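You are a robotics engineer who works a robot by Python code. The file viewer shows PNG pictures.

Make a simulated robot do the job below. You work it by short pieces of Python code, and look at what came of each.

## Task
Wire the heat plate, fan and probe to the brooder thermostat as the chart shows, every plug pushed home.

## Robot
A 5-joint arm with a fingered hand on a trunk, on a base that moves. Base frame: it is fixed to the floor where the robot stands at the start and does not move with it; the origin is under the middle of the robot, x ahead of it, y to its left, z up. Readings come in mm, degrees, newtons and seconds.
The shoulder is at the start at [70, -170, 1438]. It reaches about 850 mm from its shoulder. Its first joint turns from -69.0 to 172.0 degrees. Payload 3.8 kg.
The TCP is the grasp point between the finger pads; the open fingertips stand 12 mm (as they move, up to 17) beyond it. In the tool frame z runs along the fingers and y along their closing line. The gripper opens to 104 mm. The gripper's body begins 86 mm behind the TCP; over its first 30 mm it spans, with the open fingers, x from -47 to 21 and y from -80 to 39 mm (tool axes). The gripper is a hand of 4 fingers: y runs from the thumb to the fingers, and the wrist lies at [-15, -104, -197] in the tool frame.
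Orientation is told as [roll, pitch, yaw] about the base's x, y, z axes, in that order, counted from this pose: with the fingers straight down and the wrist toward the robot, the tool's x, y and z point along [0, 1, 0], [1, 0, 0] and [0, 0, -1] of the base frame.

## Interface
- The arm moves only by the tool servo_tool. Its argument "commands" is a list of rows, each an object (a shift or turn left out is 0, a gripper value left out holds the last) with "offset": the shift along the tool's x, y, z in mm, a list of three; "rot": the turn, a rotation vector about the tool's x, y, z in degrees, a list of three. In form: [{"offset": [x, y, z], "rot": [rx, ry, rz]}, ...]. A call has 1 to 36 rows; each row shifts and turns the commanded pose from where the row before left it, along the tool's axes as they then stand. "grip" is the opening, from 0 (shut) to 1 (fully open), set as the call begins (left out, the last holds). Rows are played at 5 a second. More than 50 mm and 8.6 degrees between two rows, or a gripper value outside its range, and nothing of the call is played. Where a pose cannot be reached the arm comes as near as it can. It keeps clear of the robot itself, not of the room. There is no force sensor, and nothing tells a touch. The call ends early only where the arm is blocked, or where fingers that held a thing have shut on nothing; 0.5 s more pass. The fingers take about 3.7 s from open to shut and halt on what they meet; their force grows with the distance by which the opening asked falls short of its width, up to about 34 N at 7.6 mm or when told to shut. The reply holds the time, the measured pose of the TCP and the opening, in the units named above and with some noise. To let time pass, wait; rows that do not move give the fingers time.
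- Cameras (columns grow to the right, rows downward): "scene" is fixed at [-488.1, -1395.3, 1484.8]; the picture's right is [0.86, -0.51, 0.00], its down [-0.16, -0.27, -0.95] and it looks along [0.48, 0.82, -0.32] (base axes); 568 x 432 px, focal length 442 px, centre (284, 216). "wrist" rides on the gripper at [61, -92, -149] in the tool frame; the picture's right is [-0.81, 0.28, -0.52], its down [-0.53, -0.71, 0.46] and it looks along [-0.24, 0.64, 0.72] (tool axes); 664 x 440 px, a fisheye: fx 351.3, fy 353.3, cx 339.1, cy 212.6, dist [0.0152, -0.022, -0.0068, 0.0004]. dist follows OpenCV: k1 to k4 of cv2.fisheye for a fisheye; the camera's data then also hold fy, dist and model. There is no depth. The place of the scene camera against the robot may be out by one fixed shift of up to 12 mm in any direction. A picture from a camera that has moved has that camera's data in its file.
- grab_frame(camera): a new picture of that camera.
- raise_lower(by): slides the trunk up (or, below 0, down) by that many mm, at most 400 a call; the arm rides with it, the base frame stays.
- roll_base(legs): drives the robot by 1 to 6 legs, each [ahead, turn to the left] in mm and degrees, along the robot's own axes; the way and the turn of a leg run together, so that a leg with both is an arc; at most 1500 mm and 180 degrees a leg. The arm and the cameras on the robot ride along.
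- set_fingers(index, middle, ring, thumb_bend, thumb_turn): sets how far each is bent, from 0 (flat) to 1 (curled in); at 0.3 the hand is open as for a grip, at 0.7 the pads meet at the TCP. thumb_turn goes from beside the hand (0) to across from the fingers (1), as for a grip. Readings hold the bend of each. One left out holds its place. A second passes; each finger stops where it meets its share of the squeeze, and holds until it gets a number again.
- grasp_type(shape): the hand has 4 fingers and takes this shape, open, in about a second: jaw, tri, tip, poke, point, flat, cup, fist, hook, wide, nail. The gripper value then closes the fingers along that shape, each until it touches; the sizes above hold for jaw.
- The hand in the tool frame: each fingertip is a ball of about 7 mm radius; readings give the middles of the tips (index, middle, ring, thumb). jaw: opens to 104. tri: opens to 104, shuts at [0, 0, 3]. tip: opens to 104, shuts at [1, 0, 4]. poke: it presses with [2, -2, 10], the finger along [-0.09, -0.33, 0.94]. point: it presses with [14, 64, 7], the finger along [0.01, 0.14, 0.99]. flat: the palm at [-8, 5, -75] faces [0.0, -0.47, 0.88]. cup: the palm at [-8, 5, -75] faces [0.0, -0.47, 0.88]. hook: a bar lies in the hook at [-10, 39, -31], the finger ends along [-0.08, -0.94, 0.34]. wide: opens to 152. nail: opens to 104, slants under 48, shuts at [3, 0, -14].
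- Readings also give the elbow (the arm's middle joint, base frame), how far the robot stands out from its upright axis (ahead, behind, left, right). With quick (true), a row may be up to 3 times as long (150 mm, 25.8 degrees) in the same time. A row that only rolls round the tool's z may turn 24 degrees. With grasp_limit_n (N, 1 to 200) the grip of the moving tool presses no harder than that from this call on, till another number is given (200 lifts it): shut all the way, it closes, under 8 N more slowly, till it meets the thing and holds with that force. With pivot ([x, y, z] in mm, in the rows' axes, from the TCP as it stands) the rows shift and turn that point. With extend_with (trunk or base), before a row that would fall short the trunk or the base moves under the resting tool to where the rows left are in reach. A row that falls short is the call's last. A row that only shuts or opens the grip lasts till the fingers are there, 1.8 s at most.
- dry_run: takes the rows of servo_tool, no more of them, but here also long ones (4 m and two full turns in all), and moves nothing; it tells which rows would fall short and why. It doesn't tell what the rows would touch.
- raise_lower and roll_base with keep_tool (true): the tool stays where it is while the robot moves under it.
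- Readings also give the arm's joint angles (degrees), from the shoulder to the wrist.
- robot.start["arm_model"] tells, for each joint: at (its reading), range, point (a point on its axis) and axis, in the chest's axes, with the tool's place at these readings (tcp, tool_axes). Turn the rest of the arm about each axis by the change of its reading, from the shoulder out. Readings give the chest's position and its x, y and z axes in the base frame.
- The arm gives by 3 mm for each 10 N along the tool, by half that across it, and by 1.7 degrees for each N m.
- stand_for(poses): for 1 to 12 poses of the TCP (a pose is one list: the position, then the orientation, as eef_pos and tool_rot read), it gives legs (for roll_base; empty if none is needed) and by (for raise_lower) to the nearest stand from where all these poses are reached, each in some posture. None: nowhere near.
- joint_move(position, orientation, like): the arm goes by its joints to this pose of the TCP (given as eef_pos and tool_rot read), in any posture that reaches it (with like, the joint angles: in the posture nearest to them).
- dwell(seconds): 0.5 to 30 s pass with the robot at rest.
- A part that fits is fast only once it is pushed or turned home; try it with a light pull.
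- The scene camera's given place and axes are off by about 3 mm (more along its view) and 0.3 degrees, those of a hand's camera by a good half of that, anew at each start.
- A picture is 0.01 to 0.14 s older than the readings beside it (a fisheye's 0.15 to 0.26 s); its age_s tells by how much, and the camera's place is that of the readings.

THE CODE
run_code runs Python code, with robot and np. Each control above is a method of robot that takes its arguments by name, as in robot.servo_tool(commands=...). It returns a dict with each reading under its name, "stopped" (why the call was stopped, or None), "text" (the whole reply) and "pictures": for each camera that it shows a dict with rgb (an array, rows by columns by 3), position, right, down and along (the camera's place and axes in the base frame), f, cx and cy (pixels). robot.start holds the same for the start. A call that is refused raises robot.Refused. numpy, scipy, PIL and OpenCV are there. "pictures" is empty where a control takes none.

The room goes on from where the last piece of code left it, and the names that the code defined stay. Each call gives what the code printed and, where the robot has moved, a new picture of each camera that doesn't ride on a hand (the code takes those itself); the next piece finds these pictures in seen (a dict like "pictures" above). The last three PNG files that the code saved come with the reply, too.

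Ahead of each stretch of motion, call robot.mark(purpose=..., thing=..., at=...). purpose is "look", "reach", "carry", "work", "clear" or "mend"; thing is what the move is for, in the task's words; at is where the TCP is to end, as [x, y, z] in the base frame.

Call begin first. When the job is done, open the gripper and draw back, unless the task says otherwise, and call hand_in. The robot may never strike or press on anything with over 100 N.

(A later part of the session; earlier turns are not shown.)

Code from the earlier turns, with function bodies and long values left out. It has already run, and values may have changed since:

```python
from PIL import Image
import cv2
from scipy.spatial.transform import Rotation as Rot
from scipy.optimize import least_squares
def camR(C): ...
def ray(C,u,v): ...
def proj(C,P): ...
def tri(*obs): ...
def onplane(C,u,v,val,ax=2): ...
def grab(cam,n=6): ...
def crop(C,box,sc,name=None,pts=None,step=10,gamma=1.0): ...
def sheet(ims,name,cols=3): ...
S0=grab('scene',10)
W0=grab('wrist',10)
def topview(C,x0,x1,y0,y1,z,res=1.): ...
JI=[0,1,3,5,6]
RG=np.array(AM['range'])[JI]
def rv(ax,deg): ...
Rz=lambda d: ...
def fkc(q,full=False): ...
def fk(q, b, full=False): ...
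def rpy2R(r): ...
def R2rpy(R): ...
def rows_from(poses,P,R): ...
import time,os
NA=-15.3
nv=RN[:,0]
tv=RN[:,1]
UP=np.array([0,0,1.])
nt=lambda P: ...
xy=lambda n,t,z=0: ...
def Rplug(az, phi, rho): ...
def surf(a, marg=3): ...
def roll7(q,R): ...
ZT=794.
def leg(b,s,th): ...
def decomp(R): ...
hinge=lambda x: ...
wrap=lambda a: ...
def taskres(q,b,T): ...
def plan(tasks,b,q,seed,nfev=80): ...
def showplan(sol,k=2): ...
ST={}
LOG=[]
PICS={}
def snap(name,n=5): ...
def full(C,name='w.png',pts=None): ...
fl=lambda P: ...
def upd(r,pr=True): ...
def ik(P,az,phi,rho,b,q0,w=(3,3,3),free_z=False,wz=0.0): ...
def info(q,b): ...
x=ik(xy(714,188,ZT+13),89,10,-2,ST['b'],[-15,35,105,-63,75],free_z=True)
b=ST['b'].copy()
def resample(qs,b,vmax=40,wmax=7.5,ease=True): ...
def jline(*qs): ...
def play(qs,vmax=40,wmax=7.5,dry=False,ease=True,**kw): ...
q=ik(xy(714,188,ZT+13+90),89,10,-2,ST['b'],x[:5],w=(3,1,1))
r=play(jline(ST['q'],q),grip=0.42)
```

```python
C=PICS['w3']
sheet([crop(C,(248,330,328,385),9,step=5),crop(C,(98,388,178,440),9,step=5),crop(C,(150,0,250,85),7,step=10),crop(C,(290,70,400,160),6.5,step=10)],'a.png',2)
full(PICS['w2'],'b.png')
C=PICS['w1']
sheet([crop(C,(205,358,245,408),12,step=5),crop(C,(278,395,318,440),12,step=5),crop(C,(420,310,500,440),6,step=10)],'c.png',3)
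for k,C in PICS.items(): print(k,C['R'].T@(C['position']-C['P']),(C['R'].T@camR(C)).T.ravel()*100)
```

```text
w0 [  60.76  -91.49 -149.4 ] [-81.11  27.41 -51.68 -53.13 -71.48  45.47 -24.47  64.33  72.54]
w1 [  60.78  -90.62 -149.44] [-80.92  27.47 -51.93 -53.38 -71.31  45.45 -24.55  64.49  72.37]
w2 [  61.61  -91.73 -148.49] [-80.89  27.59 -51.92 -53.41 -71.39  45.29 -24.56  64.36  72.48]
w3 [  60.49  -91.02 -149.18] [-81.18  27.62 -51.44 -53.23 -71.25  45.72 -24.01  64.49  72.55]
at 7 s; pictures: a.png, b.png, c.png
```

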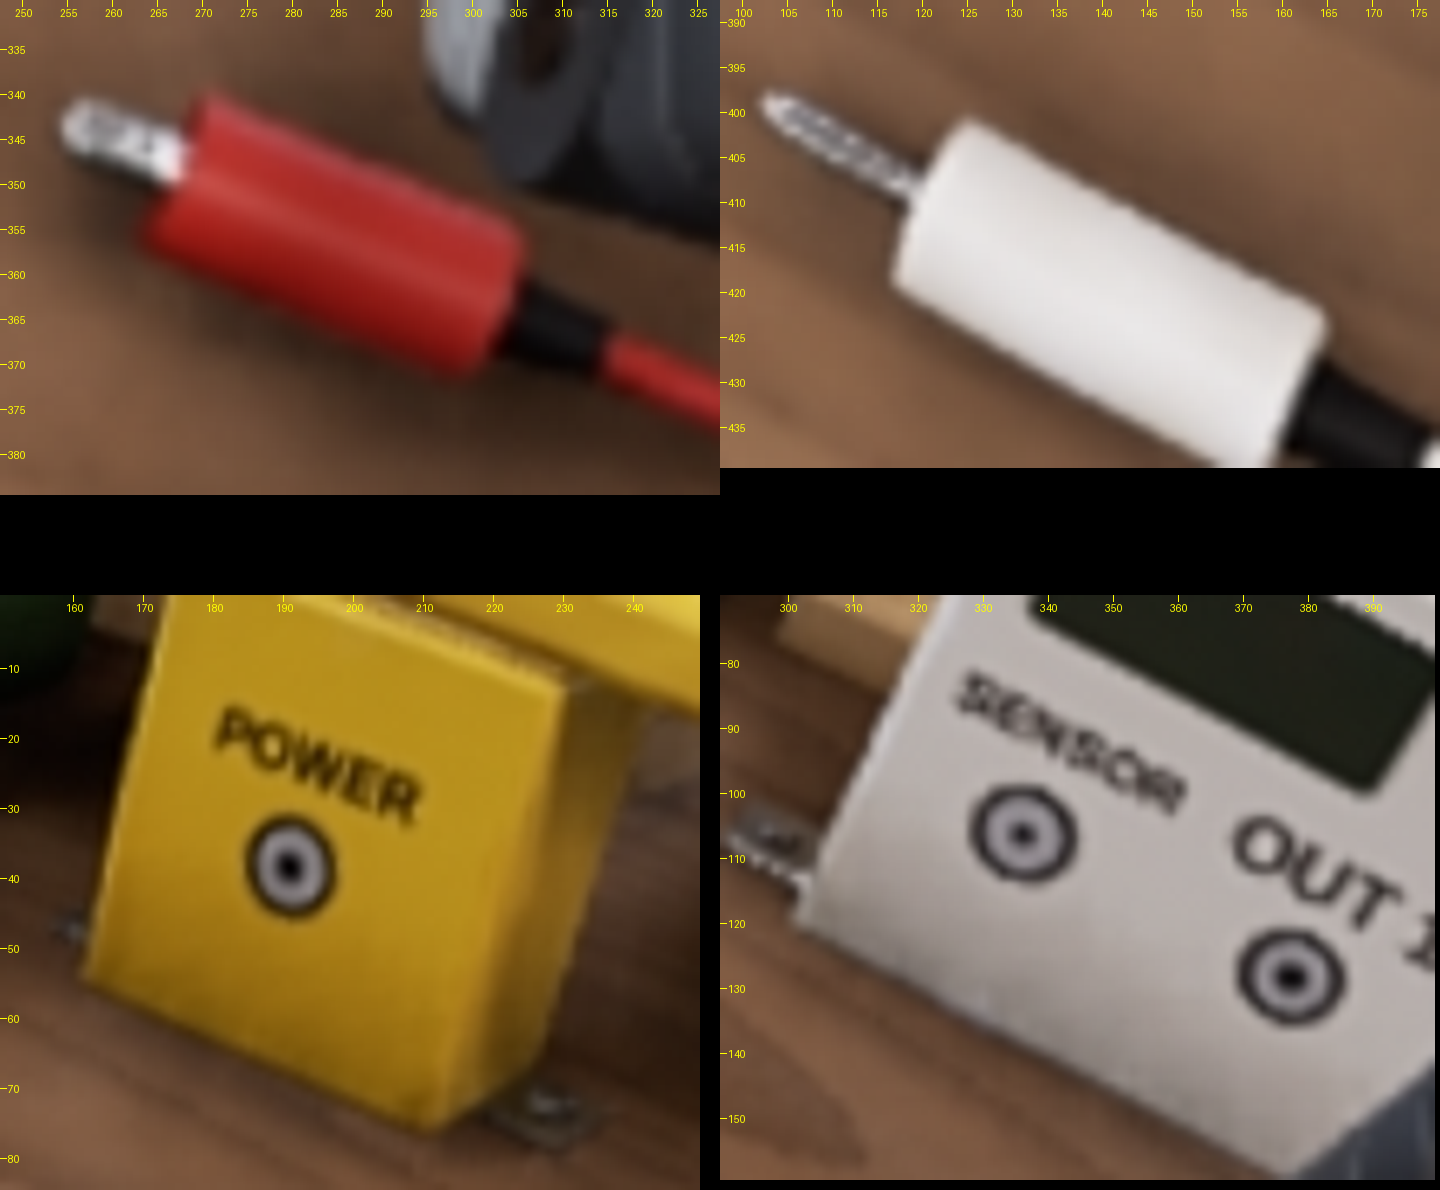

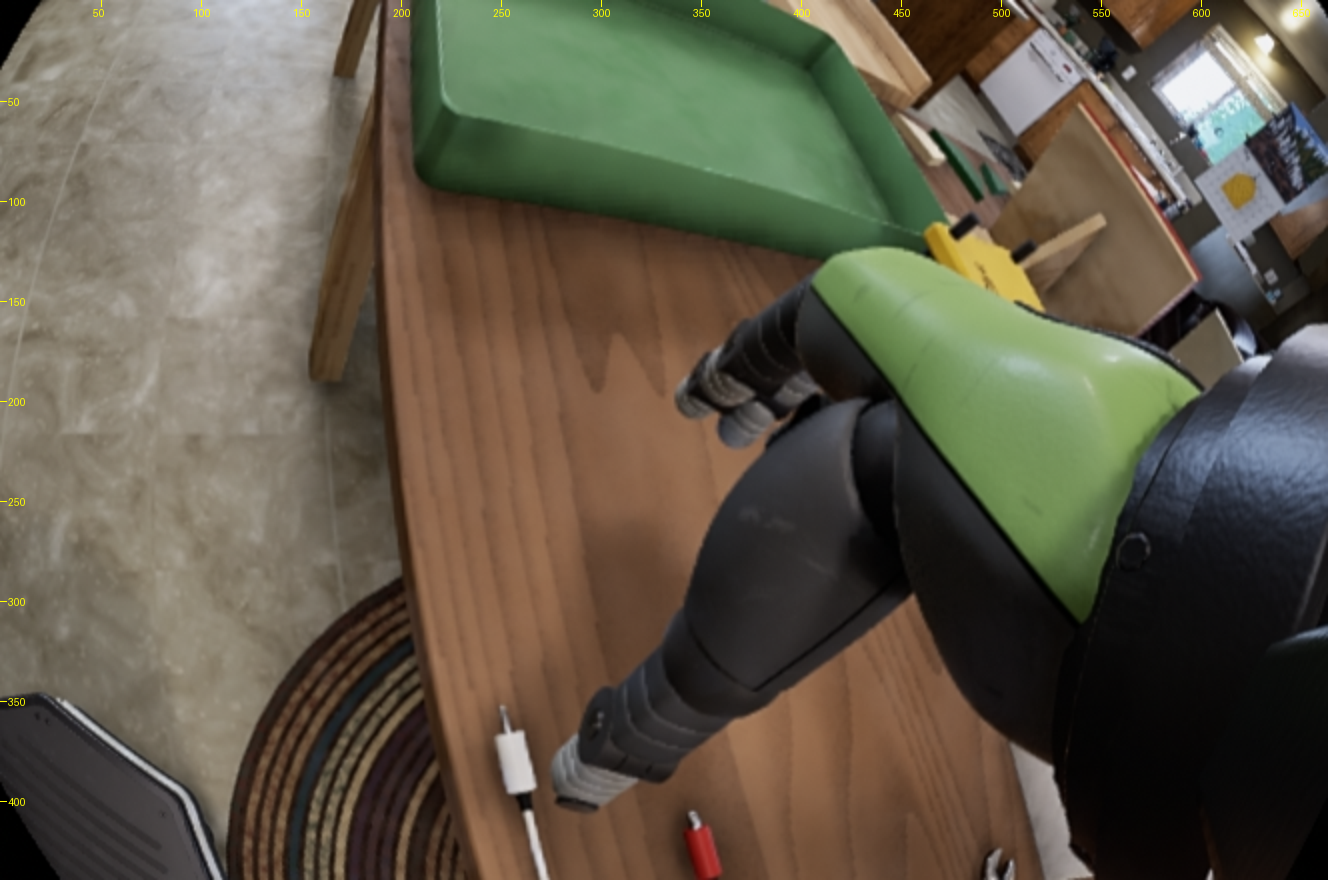

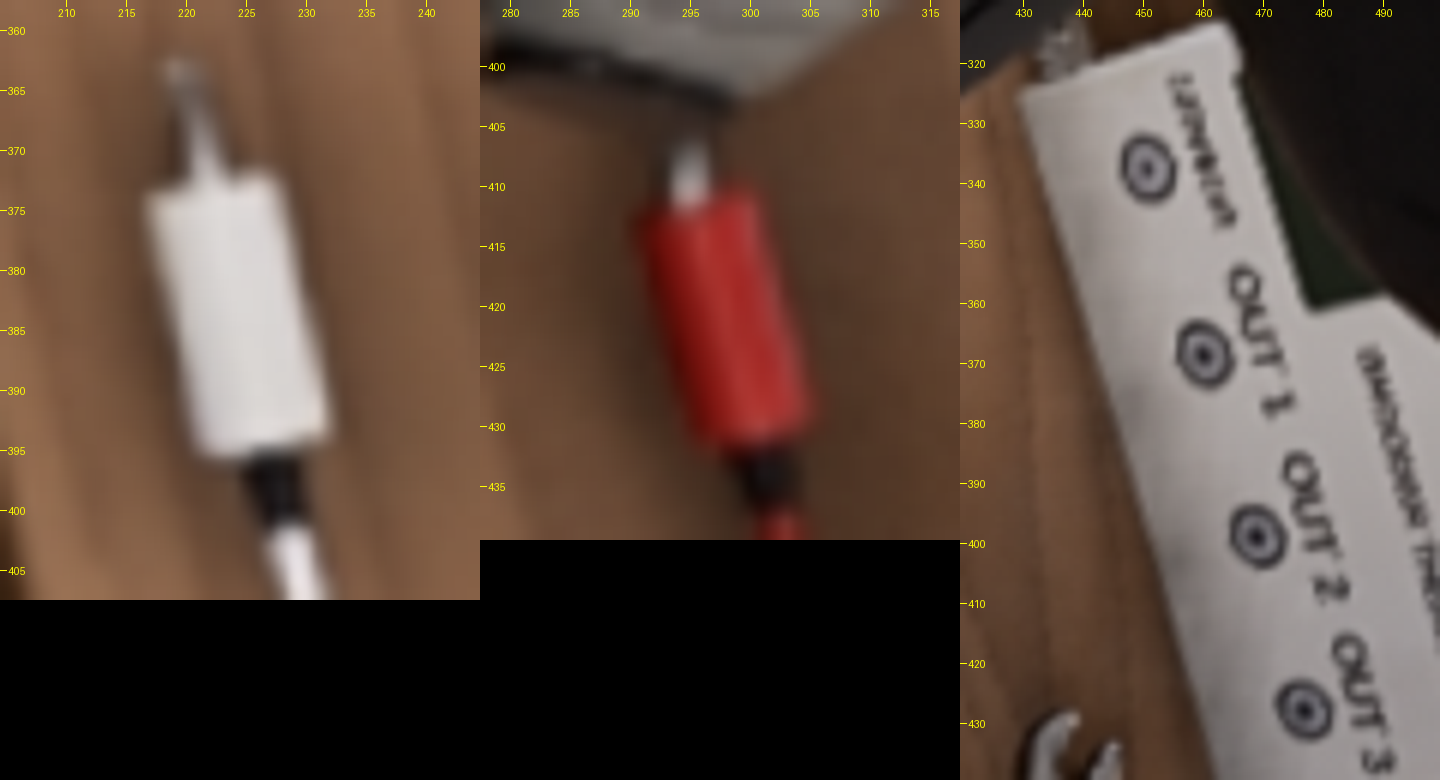

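```python
OBS={'w0':{'sens':(275.3,38.2),'o1':(293.2,54.5),'o2':(312.2,71.8),'o3':(331.6,90),'fan':(379.4,136.6),'cBL':(258.3,43.5),'cBR':(333.5,113.3),'wLc':(114.4,104),'rLc':(176.7,109.7),'wLb':(120.7,112.7),'rLb':(184.8,119)},
'w1':{'sens':(450.6,337.6),'o1':(460.1,368.6),'o2':(469,398.9),'o3':(476.9,427.8),'cBL':(428.8,325.5),'wLc':(224.3,383.8),'rLc':(297.8,421.2),'wLb':(228.3,401.4),'rLb':(301.9,437.4)},
'w3':{'sens':(336.1,106.3),'o1':(377.4,128.3),'heat':(191,38.4),'cBL':(300.8,120.2),'wLc':(140.9,421.2),'rLc':(284.5,355.7),'wLb':(175.4,440),'rLb':(314.7,368.8)}}
def adj(C,m,d=None):
    C=dict(C);Rc=Rot.from_matrix(camR(C)).as_matrix()
    pos=C['position']+Rc@m[:3];Rc=Rc@Rot.from_rotvec(m[3:6],degrees=True).as_matrix()
    if d is not None: pos=pos+d[:3];Rc=Rc@Rot.from_rotvec(d[3:6],degrees=True).as_matrix()
    C['position']=pos;C['right'],C['down'],C['along']=Rc.T;return C
def BA(sp=0.15,sr=0.03,pr=True):
    fr=list(OBS);names=[n for n in sorted({n for f in fr for n in OBS[f]}) if sum(n in OBS[f] for f in fr)>1]
    X0=[tri(*[(PICS[f],*OBS[f][n]) for f in fr if n in OBS[f]])[0] for n in names]
    def res(x,ret=False):
        m=x[:6];D=x[6:6+6*len(fr)].reshape(-1,6);X=x[6+6*len(fr):].reshape(-1,3);r=[];o={}
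        for i,f in enumerate(fr):
            C=adj(PICS[f],m,D[i]);ns=[n for n in OBS[f] if n in names]
            if not ns: continue
            e=np.atleast_2d(proj(C,X[[names.index(n) for n in ns]]))-np.array([OBS[f][n] for n in ns]);r+=list(e.ravel()/0.3);o[f]=dict(zip(ns,e.round(1).tolist()))
        if ret: return m,dict(zip(fr,D)),dict(zip(names,X)),o
        return np.r_[r,m[:3]/1.5,m[3:]/0.2,(D/([sp]*3+[sr]*3)).ravel()]
    s=least_squares(res,np.r_[np.zeros(6+6*len(fr)),np.ravel(X0)],loss='soft_l1',f_scale=2)
    m,D,X,o=res(s.x,True);sd=np.sqrt(np.diag(np.linalg.inv(s.jac.T@s.jac)))
    if pr:
        print('cost',round(s.cost,1),'mount',m,'sd',sd[:6])
        for i,n in enumerate(names): print(' ',n,nt(X[n]),[o[f][n] for f in o if n in o[f]])
    return m,D,X
M,D,X=BA()
crop(PICS['w2'],(235,345,375,440),9,'a.png',step=5,pts=proj(adj(PICS['w2'],M),[X[k] for k in ['wLc','rLc','wLb']]))
C=adj(PICS['w3'],M)
for n,p in [('hBL',(160.7,55)),('hBR',(211.5,76.8)),('hback',(227,66)),('leg',(256.5,91)),('legL',(137,37))]: print(n,nt(onplane(C,*p,X['cBL'][2])))
print(nt(tri((S0,397.5,202.7),(C,191,38.4))[0]),nt(tri((S0,412,195.5),(C,291,19))[0]),nt(tri((S0,403.3,194.5),(C,230,13))[0]),nt(tri((S0,388,183),(adj(PICS['w2'],M),468,111))[0]))
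```

```text
cost 49.1 mount [ 1.23 -1.17  5.49 -0.04 -0.61  0.04] sd [1.28 1.31 2.6  0.13 0.12 0.09]
  cBL [1016.63  265.53  787.67] [[-0.0, 0.4], [0.1, 0.4], [-0.2, -0.3]]
  o1 [1016.76  170.86  830.38] [[0.1, 0.4], [-0.3, 0.3], [-0.1, -0.7]]
  o2 [1016.82  110.69  831.53] [[0.1, -0.1], [-0.1, 0.0]]
  o3 [1017.27   50.3   831.23] [[0.2, -0.1], [-0.2, 0.0]]
  rLb [707.23 159.98 799.62] [[0.1, 0.0], [-0.1, -0.4], [0.1, 0.1]]
  rLc [707.81 184.3  799.99] [[0.0, -0.0], [-0.1, -0.5], [0.2, 0.1]]
  sens [1017.28  231.3   830.24] [[-0.0, 0.6], [-0.0, 0.3], [-0.2, -0.5]]
  wLb [620.57 231.87 801.18] [[0.1, 0.1], [0.2, 0.1], [-0.1, 0.0]]
  wLc [621.4  255.77 800.48] [[-0.4, 0.0], [0.4, -0.3], [0.1, 0.1]]
hBL [1016.94  498.17  787.67]
hBR [1017.54  406.68  787.67]
hback [1064.44  406.65  787.67]
leg [1033.44  340.85  787.67]
legL [1040.08  567.26  787.67]
[1019.83  453.48  832.57] [1022.14  328.17  907.43] [1021.65  407.5   887.53] [1029.15  581.65  906.29]
at 7 s; pictures: a.png
```

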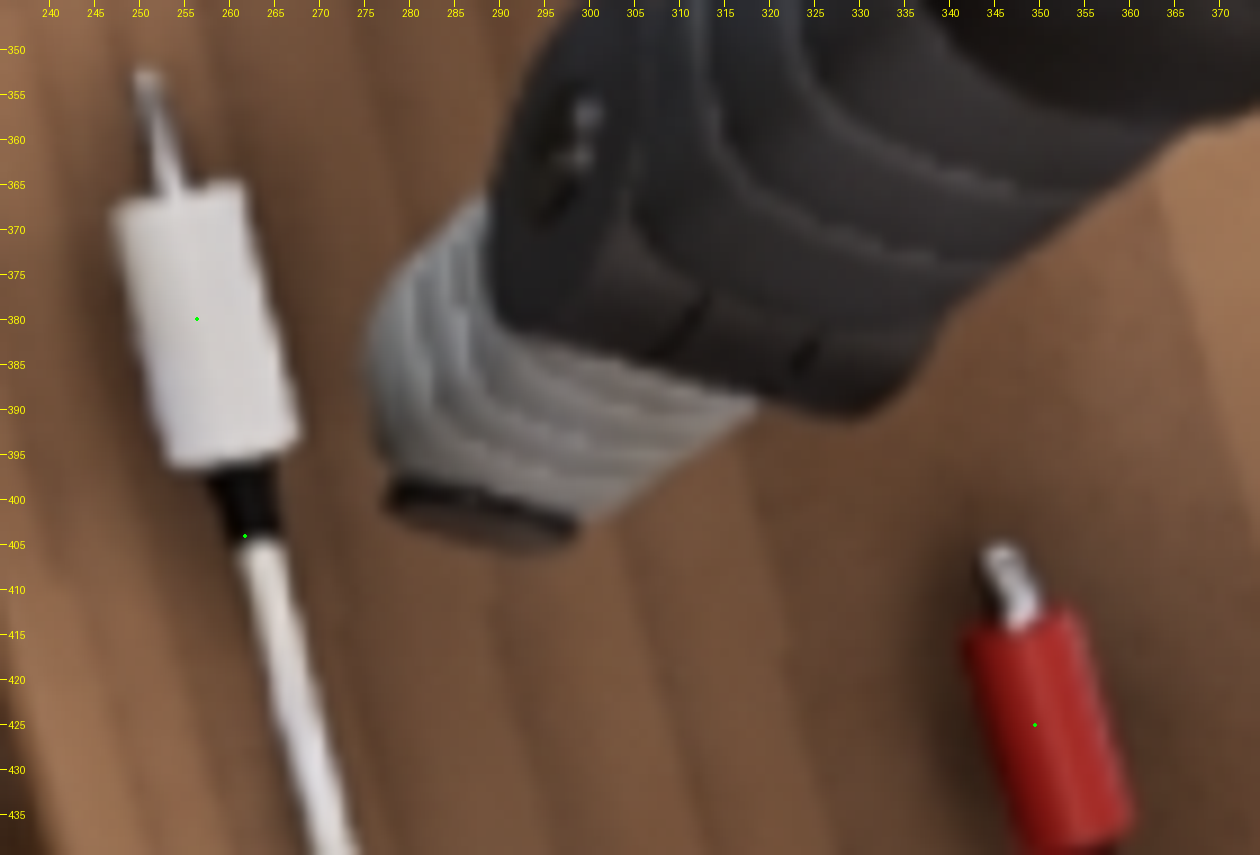

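```python
OBS['w2']={'wLc':(257.2,380.7),'wLb':(263.3,404.7),'rLc':(351.2,426.7)}
g=robot.grab_frame(camera='wrist');print(g.keys(),g['pictures']['wrist']['position'],PICS['w3']['position'],g['pictures']['wrist']['along']*100,PICS['w3']['along']*100)
def nominal():
    global CP,CR
    CP=np.mean([C['R'].T@(C['position']-C['P']) for C in PICS.values()],0)
    CR=Rot.from_matrix([C['R'].T@camR(C) for C in PICS.values()]).mean().as_matrix()
def toolpose(C):
    R2=Rot.from_matrix(camR(C)).as_matrix()@CR.T;P2=C['position']-R2@CP
    R3=fk(C['q'],C['b'])[1]
    return (C['P']+P2)/2,Rot.from_matrix([C['R'],R2,R3]).mean().as_matrix()
nominal()
for k,C in PICS.items():
    R2=Rot.from_matrix(camR(C)).as_matrix()@CR.T;R3=fk(C['q'],C['b'])[1]
    print(k,C['position']-R2@CP-C['P'],Rot.from_matrix(R2@C['R'].T).as_rotvec(degrees=True),Rot.from_matrix(R2@R3.T).as_rotvec(degrees=True))
def camat(C,P,R,m):
    C=dict(C);C['position']=P+R@(CP+m[:3]);Rc=R@CR@Rot.from_rotvec(m[3:6],degrees=True).as_matrix();C['right'],C['down'],C['along']=Rc.T;C['Pt']=P;C['Rt']=R;return C
def adj(C,m,d=None):
    if 'tp' not in C: C['tp']=toolpose(C)
    P,R=C['tp']
    if d is not None: P=P+d[:3];R=Rot.from_rotvec(d[3:6],degrees=True).as_matrix()@R
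    return camat(C,P,R,m)
HT={'cBL':0,'cBR':0,'wLc':7,'rLc':7,'wLb':7,'rLb':7}
SOCK=['sens','o1','o2','o3','fan','heat','probe']
def BA(sp=0.25,sr=0.06,pr=True):
    global M,D,X,ZT,ZS
    nominal()
    for C in PICS.values(): C.pop('tp',None)
    fr=list(OBS);names=[n for n in sorted({n for f in fr for n in OBS[f]}) if sum(n in OBS[f] for f in fr)>1 or n in HT or n in SOCK]
    X0=[]
    for n in names:
        ob=[(PICS[f],*OBS[f][n]) for f in fr if n in OBS[f]]
        X0.append(onplane(*ob[-1],792+HT.get(n,42)) if (n in HT or n in SOCK) else tri(*ob)[0])
    idx={f:[n for n in OBS[f] if n in names] for f in fr}
    def res(x,ret=False):
        m=x[:6];D=x[8:8+6*len(fr)].reshape(-1,6);X=x[8+6*len(fr):].reshape(-1,3);r=[];o={}
        for i,f in enumerate(fr):
            C=adj(PICS[f],m,D[i]);ns=idx[f]
            if not ns: continue
            e=np.atleast_2d(proj(C,X[[names.index(n) for n in ns]]))-np.array([OBS[f][n] for n in ns]);r+=list((e/np.array([[.2 if n in SOCK else .4] for n in ns])).ravel());o[f]=dict(zip(ns,e.round(1).tolist()))
        if ret: return m,dict(zip(fr,D)),dict(zip(names,X)),o
        for n,p in zip(names,X):
            if n in HT: r.append((p[2]-x[6]-HT[n])/.5)
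            if n in SOCK: r.append((p[2]-x[7])/.3)
        return np.r_[r,m[:3]/1.5,m[3:]/0.2,(D/([sp]*3+[sr]*3)).ravel()]
    s=least_squares(res,np.r_[np.zeros(6),792,834,np.zeros(6*len(fr)),np.ravel(X0)],loss='soft_l1',f_scale=3)
    M,D,X,o=res(s.x,True);sd=np.sqrt(np.diag(np.linalg.inv(s.jac.T@s.jac)));ZT,ZS=s.x[6:8]
    print('cost',round(s.cost,1),'dof',len(s.fun)-len(s.x),'mount',M,'ZT,ZS',s.x[6:8],'sd',sd[:8])
    for i,n in enumerate(names):
        if pr is True or n in pr: print(' ',n,nt(X[n]),[o[f][n] for f in o if n in o[f]][-7:])
cam=lambda f: adj(PICS[f],M,D.get(f))
BA();print(D)
ims=[]
for f in ['w0','w3']:
    C=camat(PICS[f],np.zeros(3),np.eye(3),M);pts=[]
    for t in C['tips']:
        v=t-C['position'];v/=np.linalg.norm(v);e1=np.cross(v,[1,0,0]);e1/=np.linalg.norm(e1);e2=np.cross(v,e1)
        pts+=[t+7*(np.cos(a)*e1+np.sin(a)*e2) for a in np.linspace(0,6.28,24)]
    ims.append(crop(C,(260,170,420,420),4.5,pts=proj(C,pts)))
sheet(ims,'a.png')
```

```text
dict_keys(['stopped', 'text', 'taken', 'pictures']) [ 640.8   59.9 1039.3] [ 640.8   59.9 1039.3] [ 67.45 -33.15 -65.96] [ 67.45 -33.15 -65.96]
w0 [-0.48 -0.23  0.18] [ 0.03  0.04 -0.11] [0.04 0.04 0.1 ]
w1 [0.86 0.13 0.52] [-0.05 -0.12 -0.  ] [-0.08 -0.01  0.18]
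w2 [-0.71 -0.12 -0.56] [-0.14 -0.05  0.01] [-0.05 -0.08 -0.03]
w3 [ 0.45  0.2  -0.04] [ 0.19 -0.1   0.12] [ 0.07 -0.13  0.11]
cost 59.0 dof 36 mount [ 0.5   3.85  1.43  0.11 -0.39 -0.04] ZT,ZS [796.03 836.6 ] sd [0.88 0.87 1.58 0.11 0.11 0.12 2.   2.07]
  cBL [1010.45  265.68  795.78] [[-0.2, -0.3], [0.0, 0.6], [-0.0, -0.3]]
  cBR [1012.03   16.4   796.03] [[-0.0, 0.0]]
  fan [1014.26  -92.76  836.6 ] [[-0.0, 0.0]]
  heat [1014.1   452.73  836.6 ] [[-0.0, 0.0]]
  o1 [1012.58  172.12  836.54] [[0.0, 0.2], [-0.2, 0.2], [-0.0, -0.3]]
  o2 [1013.39  112.03  836.67] [[0.1, 0.0], [-0.1, -0.1]]
  o3 [1013.54   52.01  836.66] [[0.1, 0.0], [-0.1, -0.0]]
  rLb [706.48 161.12 803.01] [[0.0, -0.0], [0.3, -0.4], [0.1, 0.3]]
  rLc [707.18 185.08 803.21] [[0.1, 0.1], [0.4, -0.4], [0.5, 0.3], [-0.5, -0.7]]
  sens [1012.84  232.15  836.54] [[-0.1, 0.2], [0.0, 0.2], [-0.1, -0.3]]
  wLb [620.37 232.81 803.24] [[0.1, 0.2], [0.6, 0.1], [-0.1, -0.1], [-0.5, 0.1]]
  wLc [620.94 256.63 802.92] [[-0.4, 0.1], [0.7, -0.3], [-0.0, 0.2], [0.1, 0.1]]
{'w0': array([-0.16, -0.22, -0.23, -0.13,  0.38, -0.08]), 'w1': array([ 0.28, -0.18, -0.17,  0.01,  0.02, -0.07]), 'w3': array([ 0.06,  0.12,  0.77, -0.03, -0.32,  0.18]), 'w2': array([-0.17,  0.28, -0.15,  0.07,  0.04,  0.  ])}
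at 7 s; pictures: a.png
```

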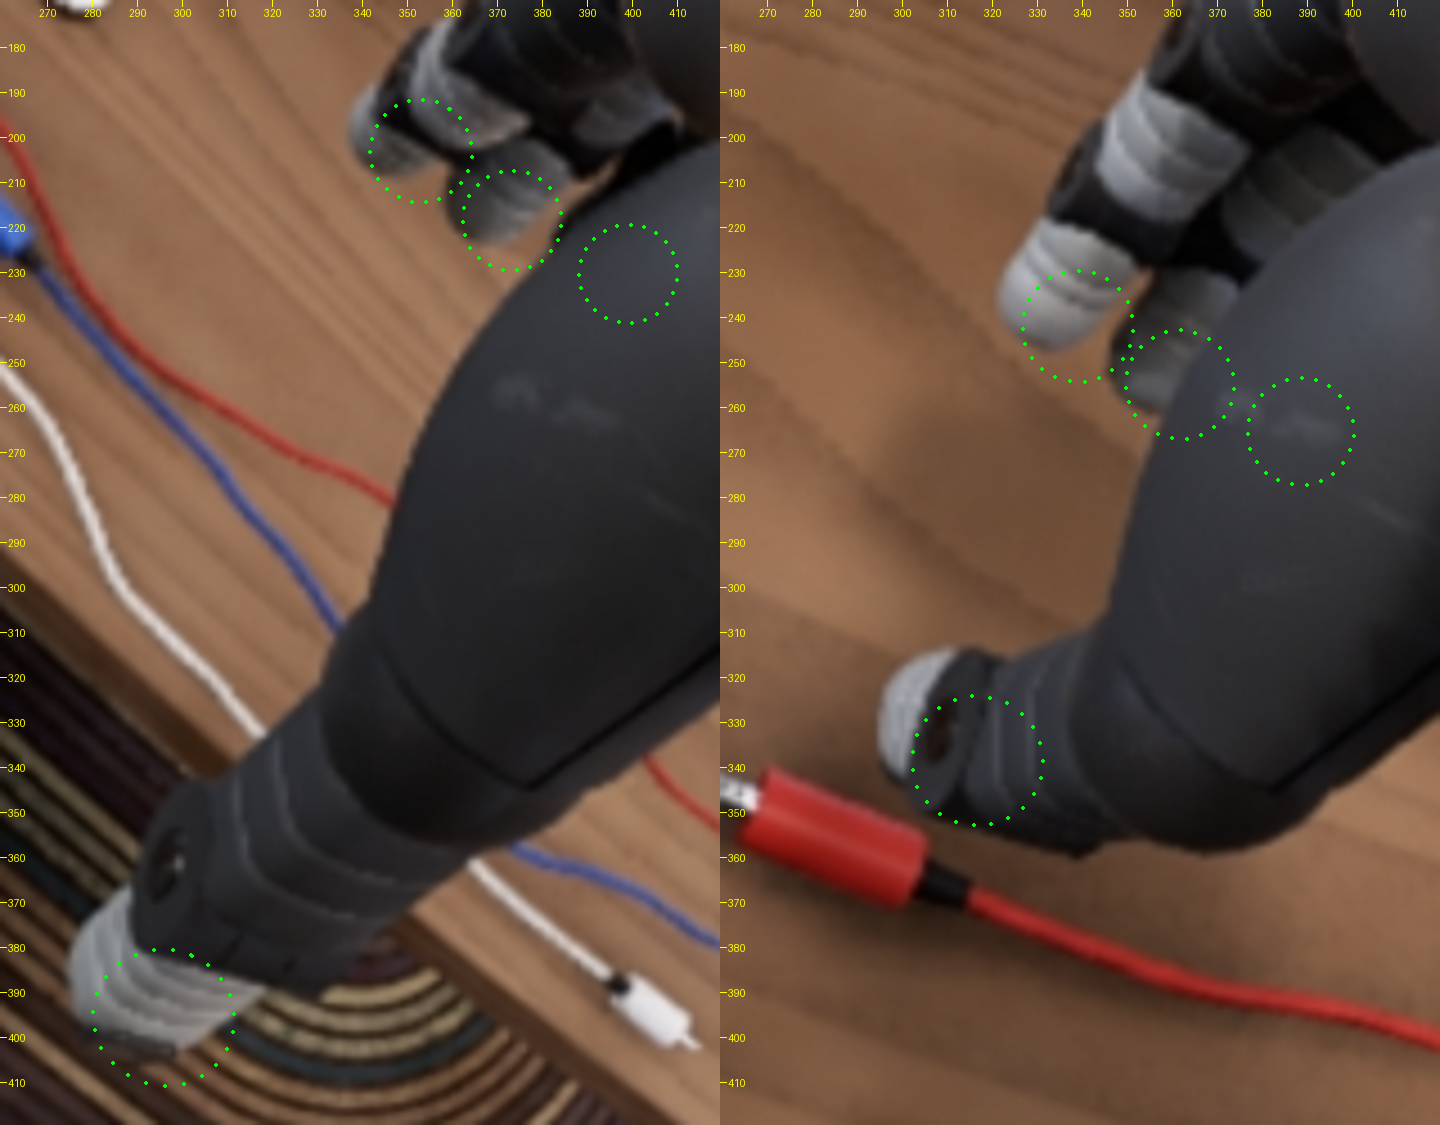

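```python
TIPOBS=[(PICS['w0']['tips'][0],(348.2,198.2)),(PICS['w0']['tips'][1],(369.2,213.2)),(PICS['w3']['tips'][0],(333.3,235.6)),(PICS['w3']['tips'][1],(357.8,249.8)),(PICS['w3']['tips'][3],(308.8,329.5)),(PICS['w0']['tips'][3],(290.3,387.5))]
STN={'w0':0,'w1':1,'w2':1,'w3':1}
def camat(C,P,R,m):
    C=dict(C);C['position']=P+R@(CP+m[:3]);Rc=R@CR@Rot.from_rotvec(m[3:6],degrees=True).as_matrix();C['right'],C['down'],C['along']=Rc.T;C['Pt']=P;C['Rt']=R
    if len(m)>6:
        C['f']=351.3*(1+m[6]/100);C['fy']=353.3*(1+m[6]/100+m[7]/100);C['cx']=339.1+m[8];C['cy']=212.6+m[9];C['dist']=np.array([0.0152+m[10]/100,-0.022,-0.0068,0.0004])
    return C
def BA(sp=0.25,sr=0.06,pr=True,sm=[1.5]*3+[.2]*3+[.01,.01,.5,.5,.01],sb=(.01,.001),tipsd=1.5):
    global M,D,X,ZT,ZS,BS
    nominal()
    for C in PICS.values(): C['tp']=toolpose(C)
    fr=list(OBS);names=[n for n in sorted({n for f in fr for n in OBS[f]}) if sum(n in OBS[f] for f in fr)>1 or n in HT or n in SOCK]
    X0=[];sts=sorted({STN[f] for f in fr});ns_=len(sts)
    for n in names:
        ob=[(PICS[f],*OBS[f][n]) for f in fr if n in OBS[f]]
        X0.append(onplane(*ob[-1],792+HT.get(n,42)) if (n in HT or n in SOCK) else tri(*ob)[0])
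    idx={f:[n for n in OBS[f] if n in names] for f in fr};i0=13;i1=i0+3*ns_;i2=i1+6*len(fr)
    def res(x,ret=False):
        m=x[:11];B=x[i0:i1].reshape(-1,3);D=x[i1:i2].reshape(-1,6);X=x[i2:].reshape(-1,3);r=[];o={};DD={}
        for i,f in enumerate(fr):
            bb=B[sts.index(STN[f])];C=PICS[f];v=C['tp'][0][:2]-C['b'][:2];a=np.radians(bb[2])
            DD[f]=D[i]+[bb[0]-a*v[1],bb[1]+a*v[0],0,0,0,bb[2]]
            C=adj(C,m,DD[f]);ns=idx[f]
            if not ns: continue
            e=np.atleast_2d(proj(C,X[[names.index(n) for n in ns]]))-np.array([OBS[f][n] for n in ns]);r+=list((e/np.array([[.2 if n in SOCK else .4] for n in ns])).ravel());o[f]=dict(zip(ns,e.round(1).tolist()))
        et=proj(camat(C,np.zeros(3),np.eye(3),m),[t for t,_ in TIPOBS])-[u for _,u in TIPOBS]
        if ret: return m,DD,dict(zip(names,X)),o,B,et,D
        for n,p in zip(names,X):
            if n in HT: r.append((p[2]-x[11]-HT[n])/.5)
            if n in SOCK: r.append((p[2]-x[12])/.3)
        return np.r_[r,m/sm,(D/([sp]*3+[sr]*3)).ravel(),(B[:-1]/[sb[0],sb[0],sb[1]]).ravel(),B[-1]*1000,et.ravel()/tipsd]
    s=least_squares(res,np.r_[np.zeros(11),792,834,np.zeros(i2-i0),np.ravel(X0)],x_scale='jac',loss='soft_l1',f_scale=3)
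    M,D,X,o,BS,et,D_=res(s.x,True);sd=np.sqrt(np.diag(np.linalg.inv(s.jac.T@s.jac)));ZT,ZS=s.x[11:13]
    print('cost',round(s.cost,1),'dof',len(s.fun)-len(s.x),'mount',M,'ZT,ZS',s.x[11:13],'sd',sd[11:13],'B',BS.ravel(),'tips',et.mean(0),'Drms',D_.std(0))
    for i,n in enumerate(names):
        if pr is True or n in pr: print(' ',n,nt(X[n]),[o[f][n] for f in o if n in o[f]][-7:])
BA(pr=['rLc','sens','o1'])
BA(pr=['rLc','sens','o1'],sm=[1.5]*3+[.2]*3+[1,.3,3,3,1])
BA(pr=['rLc','sens','o1'],sb=(5,1))
BA(pr=['rLc','sens','o1'],sb=(5,1),sm=[1.5]*3+[.2]*3+[1,.3,3,3,1])
```

```text
cost 78.2 dof 48 mount [-3.58  3.04  0.68 -0.01 -0.5   0.29  0.    0.    0.91 -0.17  0.  ] ZT,ZS [797.35 835.87] sd [1.42 1.52] B [-0. -0. -0.  0.  0.  0.] tips [0.87 1.35] Drms [0.34 0.24 0.48 0.07 0.29 0.07]
  o1 [1009.94  168.19  835.82] [[-0.0, 0.2], [-0.2, 0.1], [0.0, -0.3]]
  rLc [705.29 182.4  804.45] [[0.1, -0.1], [0.1, -0.4], [0.7, 0.1], [-0.6, -0.6]]
  sens [1010.58  228.03  835.92] [[-0.1, 0.3], [0.1, 0.1], [-0.1, -0.2]]
cost 50.8 dof 48 mount [-4.05  2.72 -2.21 -0.1  -0.01  0.09  1.11 -0.35  7.44 -1.28  1.16] ZT,ZS [794.81 831.62] sd [1.49 1.58] B [-0.  0.  0.  0. -0.  0.] tips [1.05 0.93] Drms [0.33 0.21 0.22 0.07 0.11 0.06]
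  o1 [1007.36  170.39  831.66] [[0.1, 0.2], [-0.2, 0.1], [-0.0, -0.2]]
  rLc [704.99 182.37 802.02] [[0.4, -0.0], [0.1, -0.3], [0.4, 0.1], [-0.6, -0.4]]
  sens [1007.86  229.66  831.74] [[0.1, 0.2], [-0.0, 0.0], [-0.1, -0.1]]
cost 70.9 dof 48 mount [-3.34  3.42  0.89 -0.06 -0.46  0.34  0.    0.    0.89  0.03  0.  ] ZT,ZS [793.31 832.07] sd [1.84 1.78] B [-4.49 -2.08 -0.11  0.    0.    0.  ] tips [1.   1.88] Drms [0.45 0.31 0.31 0.08 0.2  0.07]
  o1 [1015.38  166.9   832.06] [[-0.0, 0.3], [-0.1, 0.1], [-0.0, -0.2]]
  rLc [707.16 181.75 800.37] [[0.3, -0.2], [0.0, -0.3], [0.6, 0.1], [-0.7, -0.5]]
  sens [1016.12  227.45  832.16] [[-0.1, 0.4], [0.2, 0.0], [-0.1, -0.1]]
cost 50.7 dof 48 mount [-3.91  2.76 -2.09 -0.13 -0.01  0.14  1.11 -0.35  7.12 -1.18  1.15] ZT,ZS [794.43 831.44] sd [1.78 1.69] B [-0.86 -0.04  0.01  0.    0.    0.  ] tips [1.03 0.98] Drms [0.33 0.22 0.22 0.07 0.11 0.06]
  o1 [1007.87  169.98  831.48] [[0.1, 0.2], [-0.2, 0.1], [-0.0, -0.2]]
  rLc [705.22 182.3  801.63] [[0.4, -0.0], [0.0, -0.3], [0.4, 0.1], [-0.6, -0.4]]
  sens [1008.43  229.3   831.56] [[0.1, 0.2], [-0.0, 0.0], [-0.1, -0.1]]
at 7 s; pictures: none, as the robot has not moved
```

```python
HM=np.ones((440,664),np.uint8)
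cv2.fillPoly(HM,[np.array([(664,155),(600,178),(560,155),(505,143),(450,117),(410,120),(400,137),(360,160),(330,195),(300,235),(270,290),(268,400),(300,412),(345,395),(400,350),(455,315),(480,365),(520,390),(525,440),(664,440)])],0)
uu,vv=np.meshgrid(np.arange(664),np.arange(440));HM[np.hypot(uu-339,vv-212)>372]=0;HM[:2]=0;HM[-2:]=0;HM[:,:2]=0
def planepts(pl,a,b):
    return pl[0]+np.multiply.outer(a,pl[1])+np.multiply.outer(b,pl[2])
def rect(C,pl,res):
    A,B=np.meshgrid(np.arange(0,pl[3],res),np.arange(0,pl[4],res));uv=proj(C,planepts(pl,A.ravel(),B.ravel())).astype(np.float32)
    mx,my=uv[:,0].reshape(A.shape),uv[:,1].reshape(A.shape)
    g=cv2.cvtColor(C['rgb'],cv2.COLOR_RGB2GRAY).astype(np.float32)
    return cv2.remap(g,mx,my,cv2.INTER_CUBIC),cv2.remap(HM,mx,my,cv2.INTER_NEAREST)
print(nt(tri((cam('w0'),432.5,22.5),(cam('w3'),544,33.5))[0]),nt(tri((cam('w0'),439,95),(cam('w3'),553,129))[0]))
PL={'tab':(xy(1010,640,795),-tv,-nv,1000,405),'face':(xy(1011,262,915),-tv,-UP,245,115)}
full(PICS['w0'],'b.png')
ims=[]
for f in PICS:
    g,m=rect(cam(f),PL['tab'],1.4);g=(g-cv2.GaussianBlur(g,(0,0),8))*8+128;ims.append(Image.fromarray(np.clip(g*m,0,255).astype(np.uint8)))
sheet(ims,'a.png',2)
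```

```text
[1174.71    5.5  1044.23] [1182.75 -121.13  921.43]
at 7 s; pictures: b.png, a.png
```

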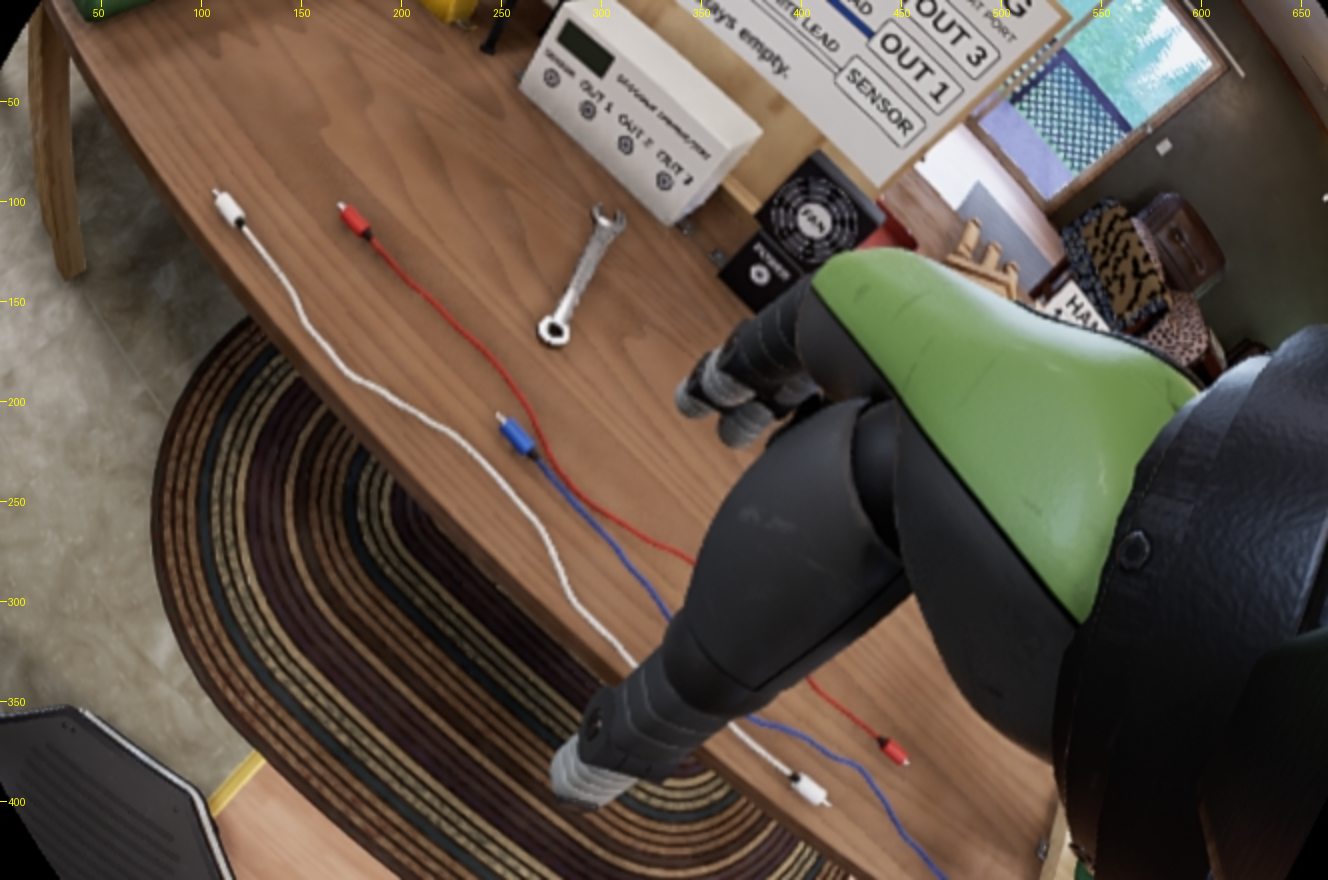

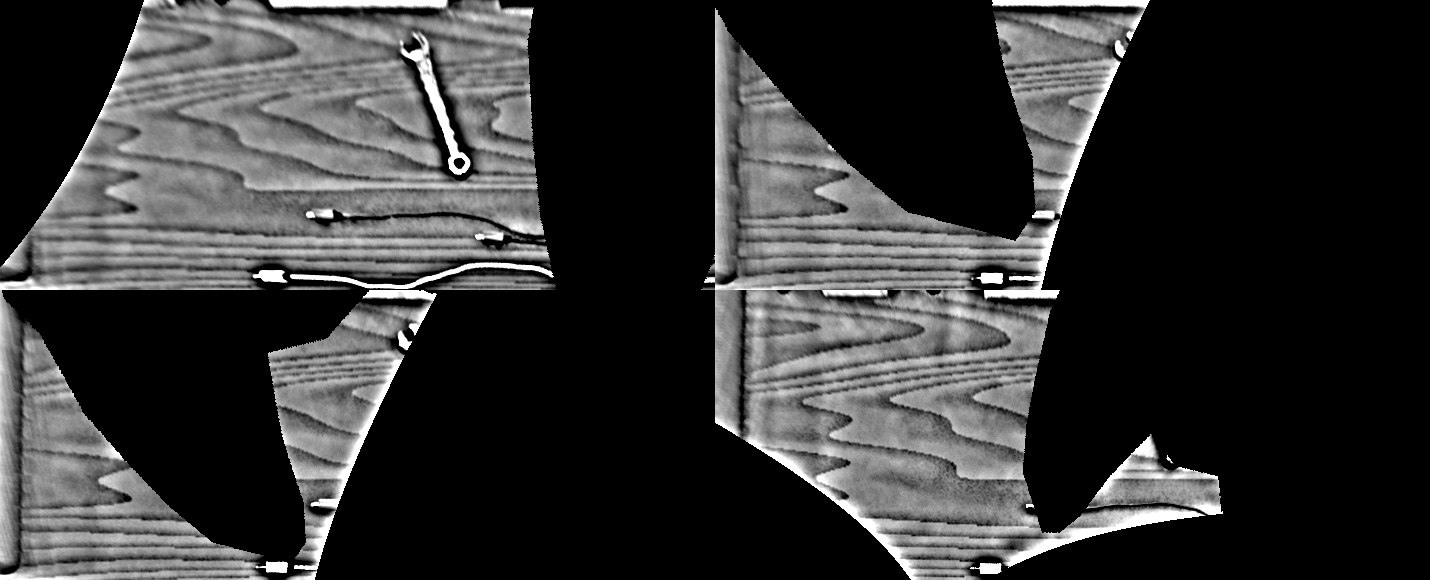

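```python
from scipy.sparse import lil_matrix
PL['chart']=(xy(1179,200,1130),-tv,-UP,320,205)
LM={}
def prep(C):
    if 'g' in C: return
    a=C['rgb'].astype(np.float32);C['g']=np.log(a@np.float32([.3,.59,.11])+15)
    s=cv2.GaussianBlur(a,(0,0),1)+1;rg=s[...,1]/s[...,0];bg=s[...,2]/s[...,1]
    wood=((rg>.6)&(rg<.8)&(bg>.6)&(bg<.9)&(s[...,0]>60)).astype(np.uint8)
    C['wood']=cv2.erode(wood*HM,np.ones((7,7),np.uint8))
def patch(C,P,pl,h,res,wood):
    A,B=np.meshgrid(np.arange(-h,h+1)*res,np.arange(-h,h+1)*res)
    uv=proj(C,planepts((P,pl[1],pl[2]),A.ravel(),B.ravel())).astype(np.float32);mx,my=uv[:,0].reshape(A.shape),uv[:,1].reshape(A.shape)
    g=cv2.remap(C['g'],mx,my,cv2.INTER_CUBIC);m=cv2.remap(C['wood'] if wood else HM,mx,my,cv2.INTER_NEAREST).astype(np.float32)
    bl=lambda x,s: cv2.GaussianBlur(x*m,(0,0),s)/(cv2.GaussianBlur(m,(0,0),s)+1e-6)
    return (bl(g,1.3)-bl(g,6))*m,m
def hit(C,uv,P,pl):
    n=np.cross(pl[1],pl[2]);d=ray(C,*uv);return C['position']+d*((P-C['position'])@n)/(d@n)
def newmarks(f,pn,N,mind=35):
    prep(PICS[f]);C=cam(f);pl=PL[pn];wood=pn=='tab';h=int(max(pl[3:5])/2)
    cen=planepts(pl,pl[3]/2,pl[4]/2);g,m=patch(C,cen,pl,h,1.,wood)
    k=45 if wood else 25
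    m=cv2.erode(m,np.ones((k,k),np.uint8));m[:int(h-pl[4]/2+k/2)]=0;m[int(h+pl[4]/2-k/2):]=0;m[:,:int(h-pl[3]/2+k/2)]=0;m[:,int(h+pl[3]/2-k/2):]=0
    c=cv2.goodFeaturesToTrack(g,N,0.08,mind,mask=m.astype(np.uint8),blockSize=21 if wood else 13)
    for x_,y_ in ([] if c is None else c[:,0]):
        P=planepts((cen,pl[1],pl[2]),x_-h,y_-h)
        if all(np.linalg.norm(P-L['P'])>mind*.7 for L in LM.values()):
            n=f'{pn}{len(LM)}';LM[n]={'P':P,'pl':pn,'ref':f,'uv':tuple(proj(C,P))};OBS.setdefault(f,{})[n]=LM[n]['uv']
            if wood: HT[n]=0
def match(f,sr=9):
    prep(PICS[f]);C=cam(f);cnt=0;OBS.setdefault(f,{})
    for n,L in LM.items():
        if L['ref']==f: continue
        OBS[f].pop(n,None);pl=PL[L['pl']];wood=L['pl']=='tab';Cr=cam(L['ref']);P=hit(Cr,L['uv'],X.get(n,L['P']),pl);h=20 if wood else 12
        v=P-C['position'];dist=np.linalg.norm(v)
        if abs(v@np.cross(pl[1],pl[2]))/dist<.3 or v@C['along']/dist<.45: continue
        b,mb=patch(C,P,pl,h+sr,1.,wood)
        if mb[sr:-sr,sr:-sr].mean()<.97: continue
        a,ma=patch(Cr,P,pl,h+sr,1.,wood)
        sc=cv2.matchTemplate(b,a[sr:-sr,sr:-sr],cv2.TM_CCOEFF_NORMED);j,i=np.unravel_index(sc.argmax(),sc.shape)
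        if sc.max()<.8 or min(i,j)<1 or max(i,j)>=2*sr: continue
        z=sc[j-1:j+2,i-1:i+2];g=np.array([z[1,2]-z[1,0],z[2,1]-z[0,1]])/2;xy_=(z[2,2]+z[0,0]-z[0,2]-z[2,0])/4
        H=np.array([[z[1,2]+z[1,0]-2*z[1,1],xy_],[xy_,z[2,1]+z[0,1]-2*z[1,1]]])
        if np.linalg.eigvalsh(-H)[0]<.008: continue
        d=-np.linalg.solve(H,g)
        if np.abs(d).max()>1.2: continue
        OBS[f][n]=tuple(proj(C,planepts((P,pl[1],pl[2]),i-sr+d[0],j-sr+d[1])));cnt+=1
    return cnt
newmarks('w3','tab',16);newmarks('w2','tab',8);newmarks('w0','tab',14);newmarks('w3','face',8,22);newmarks('w1','face',8,22);newmarks('w3','chart',10,40)
print(len(LM),[match(f) for f in PICS])
t0=time.time()
BA(sp=3,sr=1,tipsd=100);print(D,time.time()-t0)
BA(sp=3,sr=1,tipsd=100,sm=[1.5]*3+[.2]*3+[2,1,6,6,2],pr=['rLc','sens','o1']);print(D)
```

```text
52 [35, 12, 1, 0]
cost 13.0 dof 122 mount [ 0.26  0.42  0.05  0.07  0.01 -0.01 -0.    0.    0.06  0.06 -0.  ] ZT,ZS [800.02 844.42] sd [3.84 3.7 ] B [-0. -0. -0.  0.  0.  0.] tips [3.14 1.9 ] Drms [0.84 0.78 2.15 0.08 0.33 0.19]
  cBL [1012.95  262.88  800.26] [[0.3, 0.2], [0.2, -0.0], [-0.4, 0.2]]
  cBR [1014.74   14.62  800.02] [[0.0, -0.0]]
  chart42 [1169.41  -41.22 1079.99] [[0.0, -0.0], [-0.0, 0.0]]
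  chart43 [1169.7   -41.29 1139.3 ] [[0.0, -0.1], [-0.0, 0.1]]
  chart44 [1169.95  -91.03 1079.33] [[0.0, -0.0], [-0.0, 0.0]]
  chart45 [1169.8   -93.25 1140.92] [[0.0, -0.0], [-0.0, 0.0]]
  chart46 [1169.44    7.19 1077.88] [[-0.0, 0.0], [0.0, -0.0]]
  chart47 [1168.69   81.99  975.34] [[-0.0, 0.0], [0.0, -0.0]]
  chart48 [1168.96  145.55  975.45] [[-0.0, 0.0], [0.0, -0.0]]
  chart49 [1169.47  -89.87 1029.14] [[-0.0, 0.0], [0.0, -0.0]]
  chart51 [1169.42  -21.45 1030.57] [[-0.0, 0.1], [0.0, -0.0]]
  face29 [1011.05  169.98  846.79] [[-0.0, -0.1], [0.0, 0.0]]
  face30 [1010.3   178.5   911.53] [[0.0, -0.0], [-0.0, 0.0]]
  face31 [1012.18  242.82  911.18] [[0.1, -0.3], [-0.0, 0.2]]
  face32 [1012.8   243.75  889.18] [[-0.0, 0.1], [0.0, -0.0]]
  face33 [1010.55  230.2   847.5 ] [[0.1, -0.0], [-0.1, 0.0], [0.0, -0.0]]
  face34 [1010.04  187.27  866.98] [[0.1, 0.1], [-0.2, -0.1], [0.1, -0.1]]
  face35 [1011.    154.06  865.93] [[0.0, 0.1], [-0.1, -0.1], [0.1, -0.1]]
  face36 [1010.27  209.31  866.51] [[0.0, -0.0], [-0.0, 0.0]]
  face37 [1010.69  111.63  847.52] [[0.0, -0.0], [-0.0, 0.0]]
  face38 [1011.13   51.75  847.71] [[0.0, -0.0], [-0.0, 0.0]]
  face39 [1011.09  127.45  865.74] [[0.0, -0.0], [-0.0, 0.0]]
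  face40 [1010.81   67.85  865.54] [[-0.0, 0.0], [0.0, -0.0]]
  face41 [1011.92  103.49  901.55] [[0.2, -0.1], [-0.2, 0.0]]
  fan [1011.    -95.17  844.42] [[0.0, -0.0]]
  heat [1010.63  448.21  844.42] [[-0.0, -0.0]]
  o1 [1009.99  169.11  844.45] [[0.0, 0.0], [-0.0, 0.0], [-0.0, -0.0]]
  o2 [1010.36  109.14  844.42] [[-0.0, 0.0], [0.0, -0.0]]
  o3 [1010.43   49.41  844.37] [[-0.1, -0.0], [0.1, 0.0]]
  rLb [705.86 158.45 807.14] [[0.2, 0.1], [0.1, -0.2], [-0.1, 0.1]]
  rLc [706.43 182.41 807.22] [[0.2, 0.3], [-0.1, -0.1], [0.3, 0.3], [0.0, -0.8]]
  sens [1010.22  228.9   844.42] [[-0.1, 0.1], [0.1, 0.0], [-0.0, -0.0]]
  tab0 [950.22 234.78 799.94] [[-0.1, -0.1], [0.1, -0.0]]
  tab1 [754.25 298.55 799.98] [[-0.1, -0.1], [0.1, 0.0]]
  tab10 [831.25 319.24 799.99] [[-0.1, -0.1], [0.0, 0.0]]
  tab11 [689.57 265.16 799.9 ] [[-0.3, -0.2], [0.1, -0.0]]
  tab12 [936.34 492.5  800.02] [[-0.0, 0.0]]
  tab13 [844.42 241.15 800.02] [[-0.0, 0.0]]
  tab14 [896.06 474.89 800.02] [[0.0, 0.0]]
  tab15 [888.58 242.02 799.91] [[-0.2, -0.2], [0.1, 0.0]]
  tab16 [744.43 499.43 800.02] [[0.0, 0.0], [-0.0, 0.0]]
  tab17 [871.09 136.2  799.91] [[-0.1, -0.1], [0.0, 0.1], [0.1, 0.0]]
  tab18 [904.58 150.98 799.98] [[-0.0, -0.1], [-0.0, -0.1], [0.0, 0.1]]
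  tab19 [969.96 112.2  800.03] [[0.0, -0.1], [-0.0, 0.1]]
  tab2 [829.99 460.09 800.03] [[0.2, 0.0], [-0.1, 0.0]]
  tab20 [641.33 386.61 800.02] [[0.0, 0.0]]
  tab21 [900.15 188.13 799.9 ] [[-0.1, -0.2], [0.0, 0.1], [0.0, 0.1]]
  tab22 [635.22 560.28 800.02] [[-0.0, -0.0]]
  tab23 [684.   434.69 800.01] [[-0.0, 0.0], [0.0, -0.0]]
  tab24 [842.32 -52.23 800.02] [[0.0, -0.0]]
  tab25 [722.83 464.04 800.03] [[-0.0, 0.0], [-0.0, -0.0], [0.0, 0.0]]
  tab26 [651.26 109.82 800.02] [[0.0, -0.0]]
  tab27 [797.38  93.26 800.02] [[-0.0, -0.0]]
  tab28 [802.21 -62.27 800.02] [[0.0, 0.0]]
  tab3 [858.96 524.98 800.02] [[-0.0, 0.0]]
  tab4 [963.6  359.46 800.02] [[0.0, -0.0], [-0.0, 0.0]]
  tab5 [766.88 457.92 800.01] [[0.1, -0.1], [-0.0, 0.0]]
  tab6 [860.83 389.78 799.99] [[-0.0, -0.1], [0.0, 0.0]]
  tab7 [869.24 274.7  799.96] [[-0.1, -0.1], [0.1, -0.0]]
  tab8 [970.58 509.09 800.02] [[-0.0, -0.0]]
  tab9 [774.71 496.5  800.01] [[0.2, 0.2], [0.1, 0.0], [-0.2, -0.1]]
  wLb [619.8  230.19 807.22] [[0.3, 0.1], [-0.1, 0.3], [-0.2, -0.4], [-0.3, 0.3]]
  wLc [620.41 253.85 806.95] [[-0.2, 0.0], [0.0, -0.1], [-0.1, 0.0], [0.2, 0.1]]
{'w0': array([-0.76, -0.02, -0.34,  0.03,  0.1 ,  0.09]), 'w1': array([-0.47,  0.35, -1.07,  0.01, -0.21, -0.  ]), 'w3': array([ 1.42, -1.23,  3.63, -0.17, -0.81,  0.39]), 'w2': array([-0.16,  0.89, -2.01, -0.02, -0.25, -0.12])} 1.614588737487793
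cost 12.5 dof 122 mount [ 0.13  0.41  0.02  0.05  0.03 -0.02 -0.26  0.09  1.04  1.19  0.07] ZT,ZS [800.27 844.75] sd [4.05 4.16] B [-0. -0. -0.  0.  0.  0.] tips [3.82 2.7 ] Drms [0.5  0.78 1.98 0.06 0.31 0.18]
  o1 [1009.62  170.33  844.79] [[0.1, 0.1], [-0.0, 0.0], [-0.0, -0.0]]
  rLc [705.79 183.01 807.49] [[0.2, 0.3], [-0.1, -0.1], [0.3, 0.3], [0.0, -0.8]]
  sens [1009.66  230.19  844.74] [[-0.1, 0.1], [0.0, 0.0], [0.0, -0.1]]
{'w0': array([-0.6 , -0.27, -0.59, -0.18,  0.12,  0.01]), 'w1': array([-0.05,  0.39, -0.78, -0.11, -0.15,  0.  ]), 'w3': array([ 0.79, -1.11,  3.37, -0.27, -0.74,  0.36]), 'w2': array([-0.15,  0.99, -1.83, -0.13, -0.21, -0.12])}
at 7 s; pictures: none, as the robot has not moved
```

```python
C=snap('w3b');STN['w3b']=1;print(C['position'],C['along']*100,C['age_s'])
a=cv2.cvtColor(PICS['w3']['rgb'],cv2.COLOR_RGB2GRAY).astype(np.float32);b=cv2.cvtColor(C['rgb'],cv2.COLOR_RGB2GRAY).astype(np.float32)
for box in [(290,20,420,130),(240,325,330,390),(470,0,620,110)]:
    x0,y0,x1,y1=box;print(cv2.phaseCorrelate(a[y0:y1,x0:x1].copy(),b[y0:y1,x0:x1].copy()))
print(robot.dry_run(commands=[{'offset':[0,0,0]}])['text'])
print(ST['P']+PICS['w3']['tips']@ST['R'].T)
del PICS['w3b']
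```

```text
[ 640.8   59.9 1039.3] [ 67.45 -33.15 -65.96] 0.222
((0.5023612527192256, -0.0024922862031715454), 1.0000553599699045)
((0.004840261685558289, -0.006356828671783887), 0.9895709400559649)
((-0.0003214816665320086, 0.0048005448626540215), 1.001217371251848)
every row is in reach
fingertips at the last pose, as now bent (base frame): [[768.0, -10.0, 898.0], [764.0, -26.0, 895.0], [760.0, -42.0, 897.0], [711.0, 1.0, 890.0]]
[[766.74  -9.66 896.44]
 [763.18 -25.02 894.27]
 [758.78 -41.71 895.89]
 [709.79   1.26 889.44]]
at 7 s; pictures: scene
```

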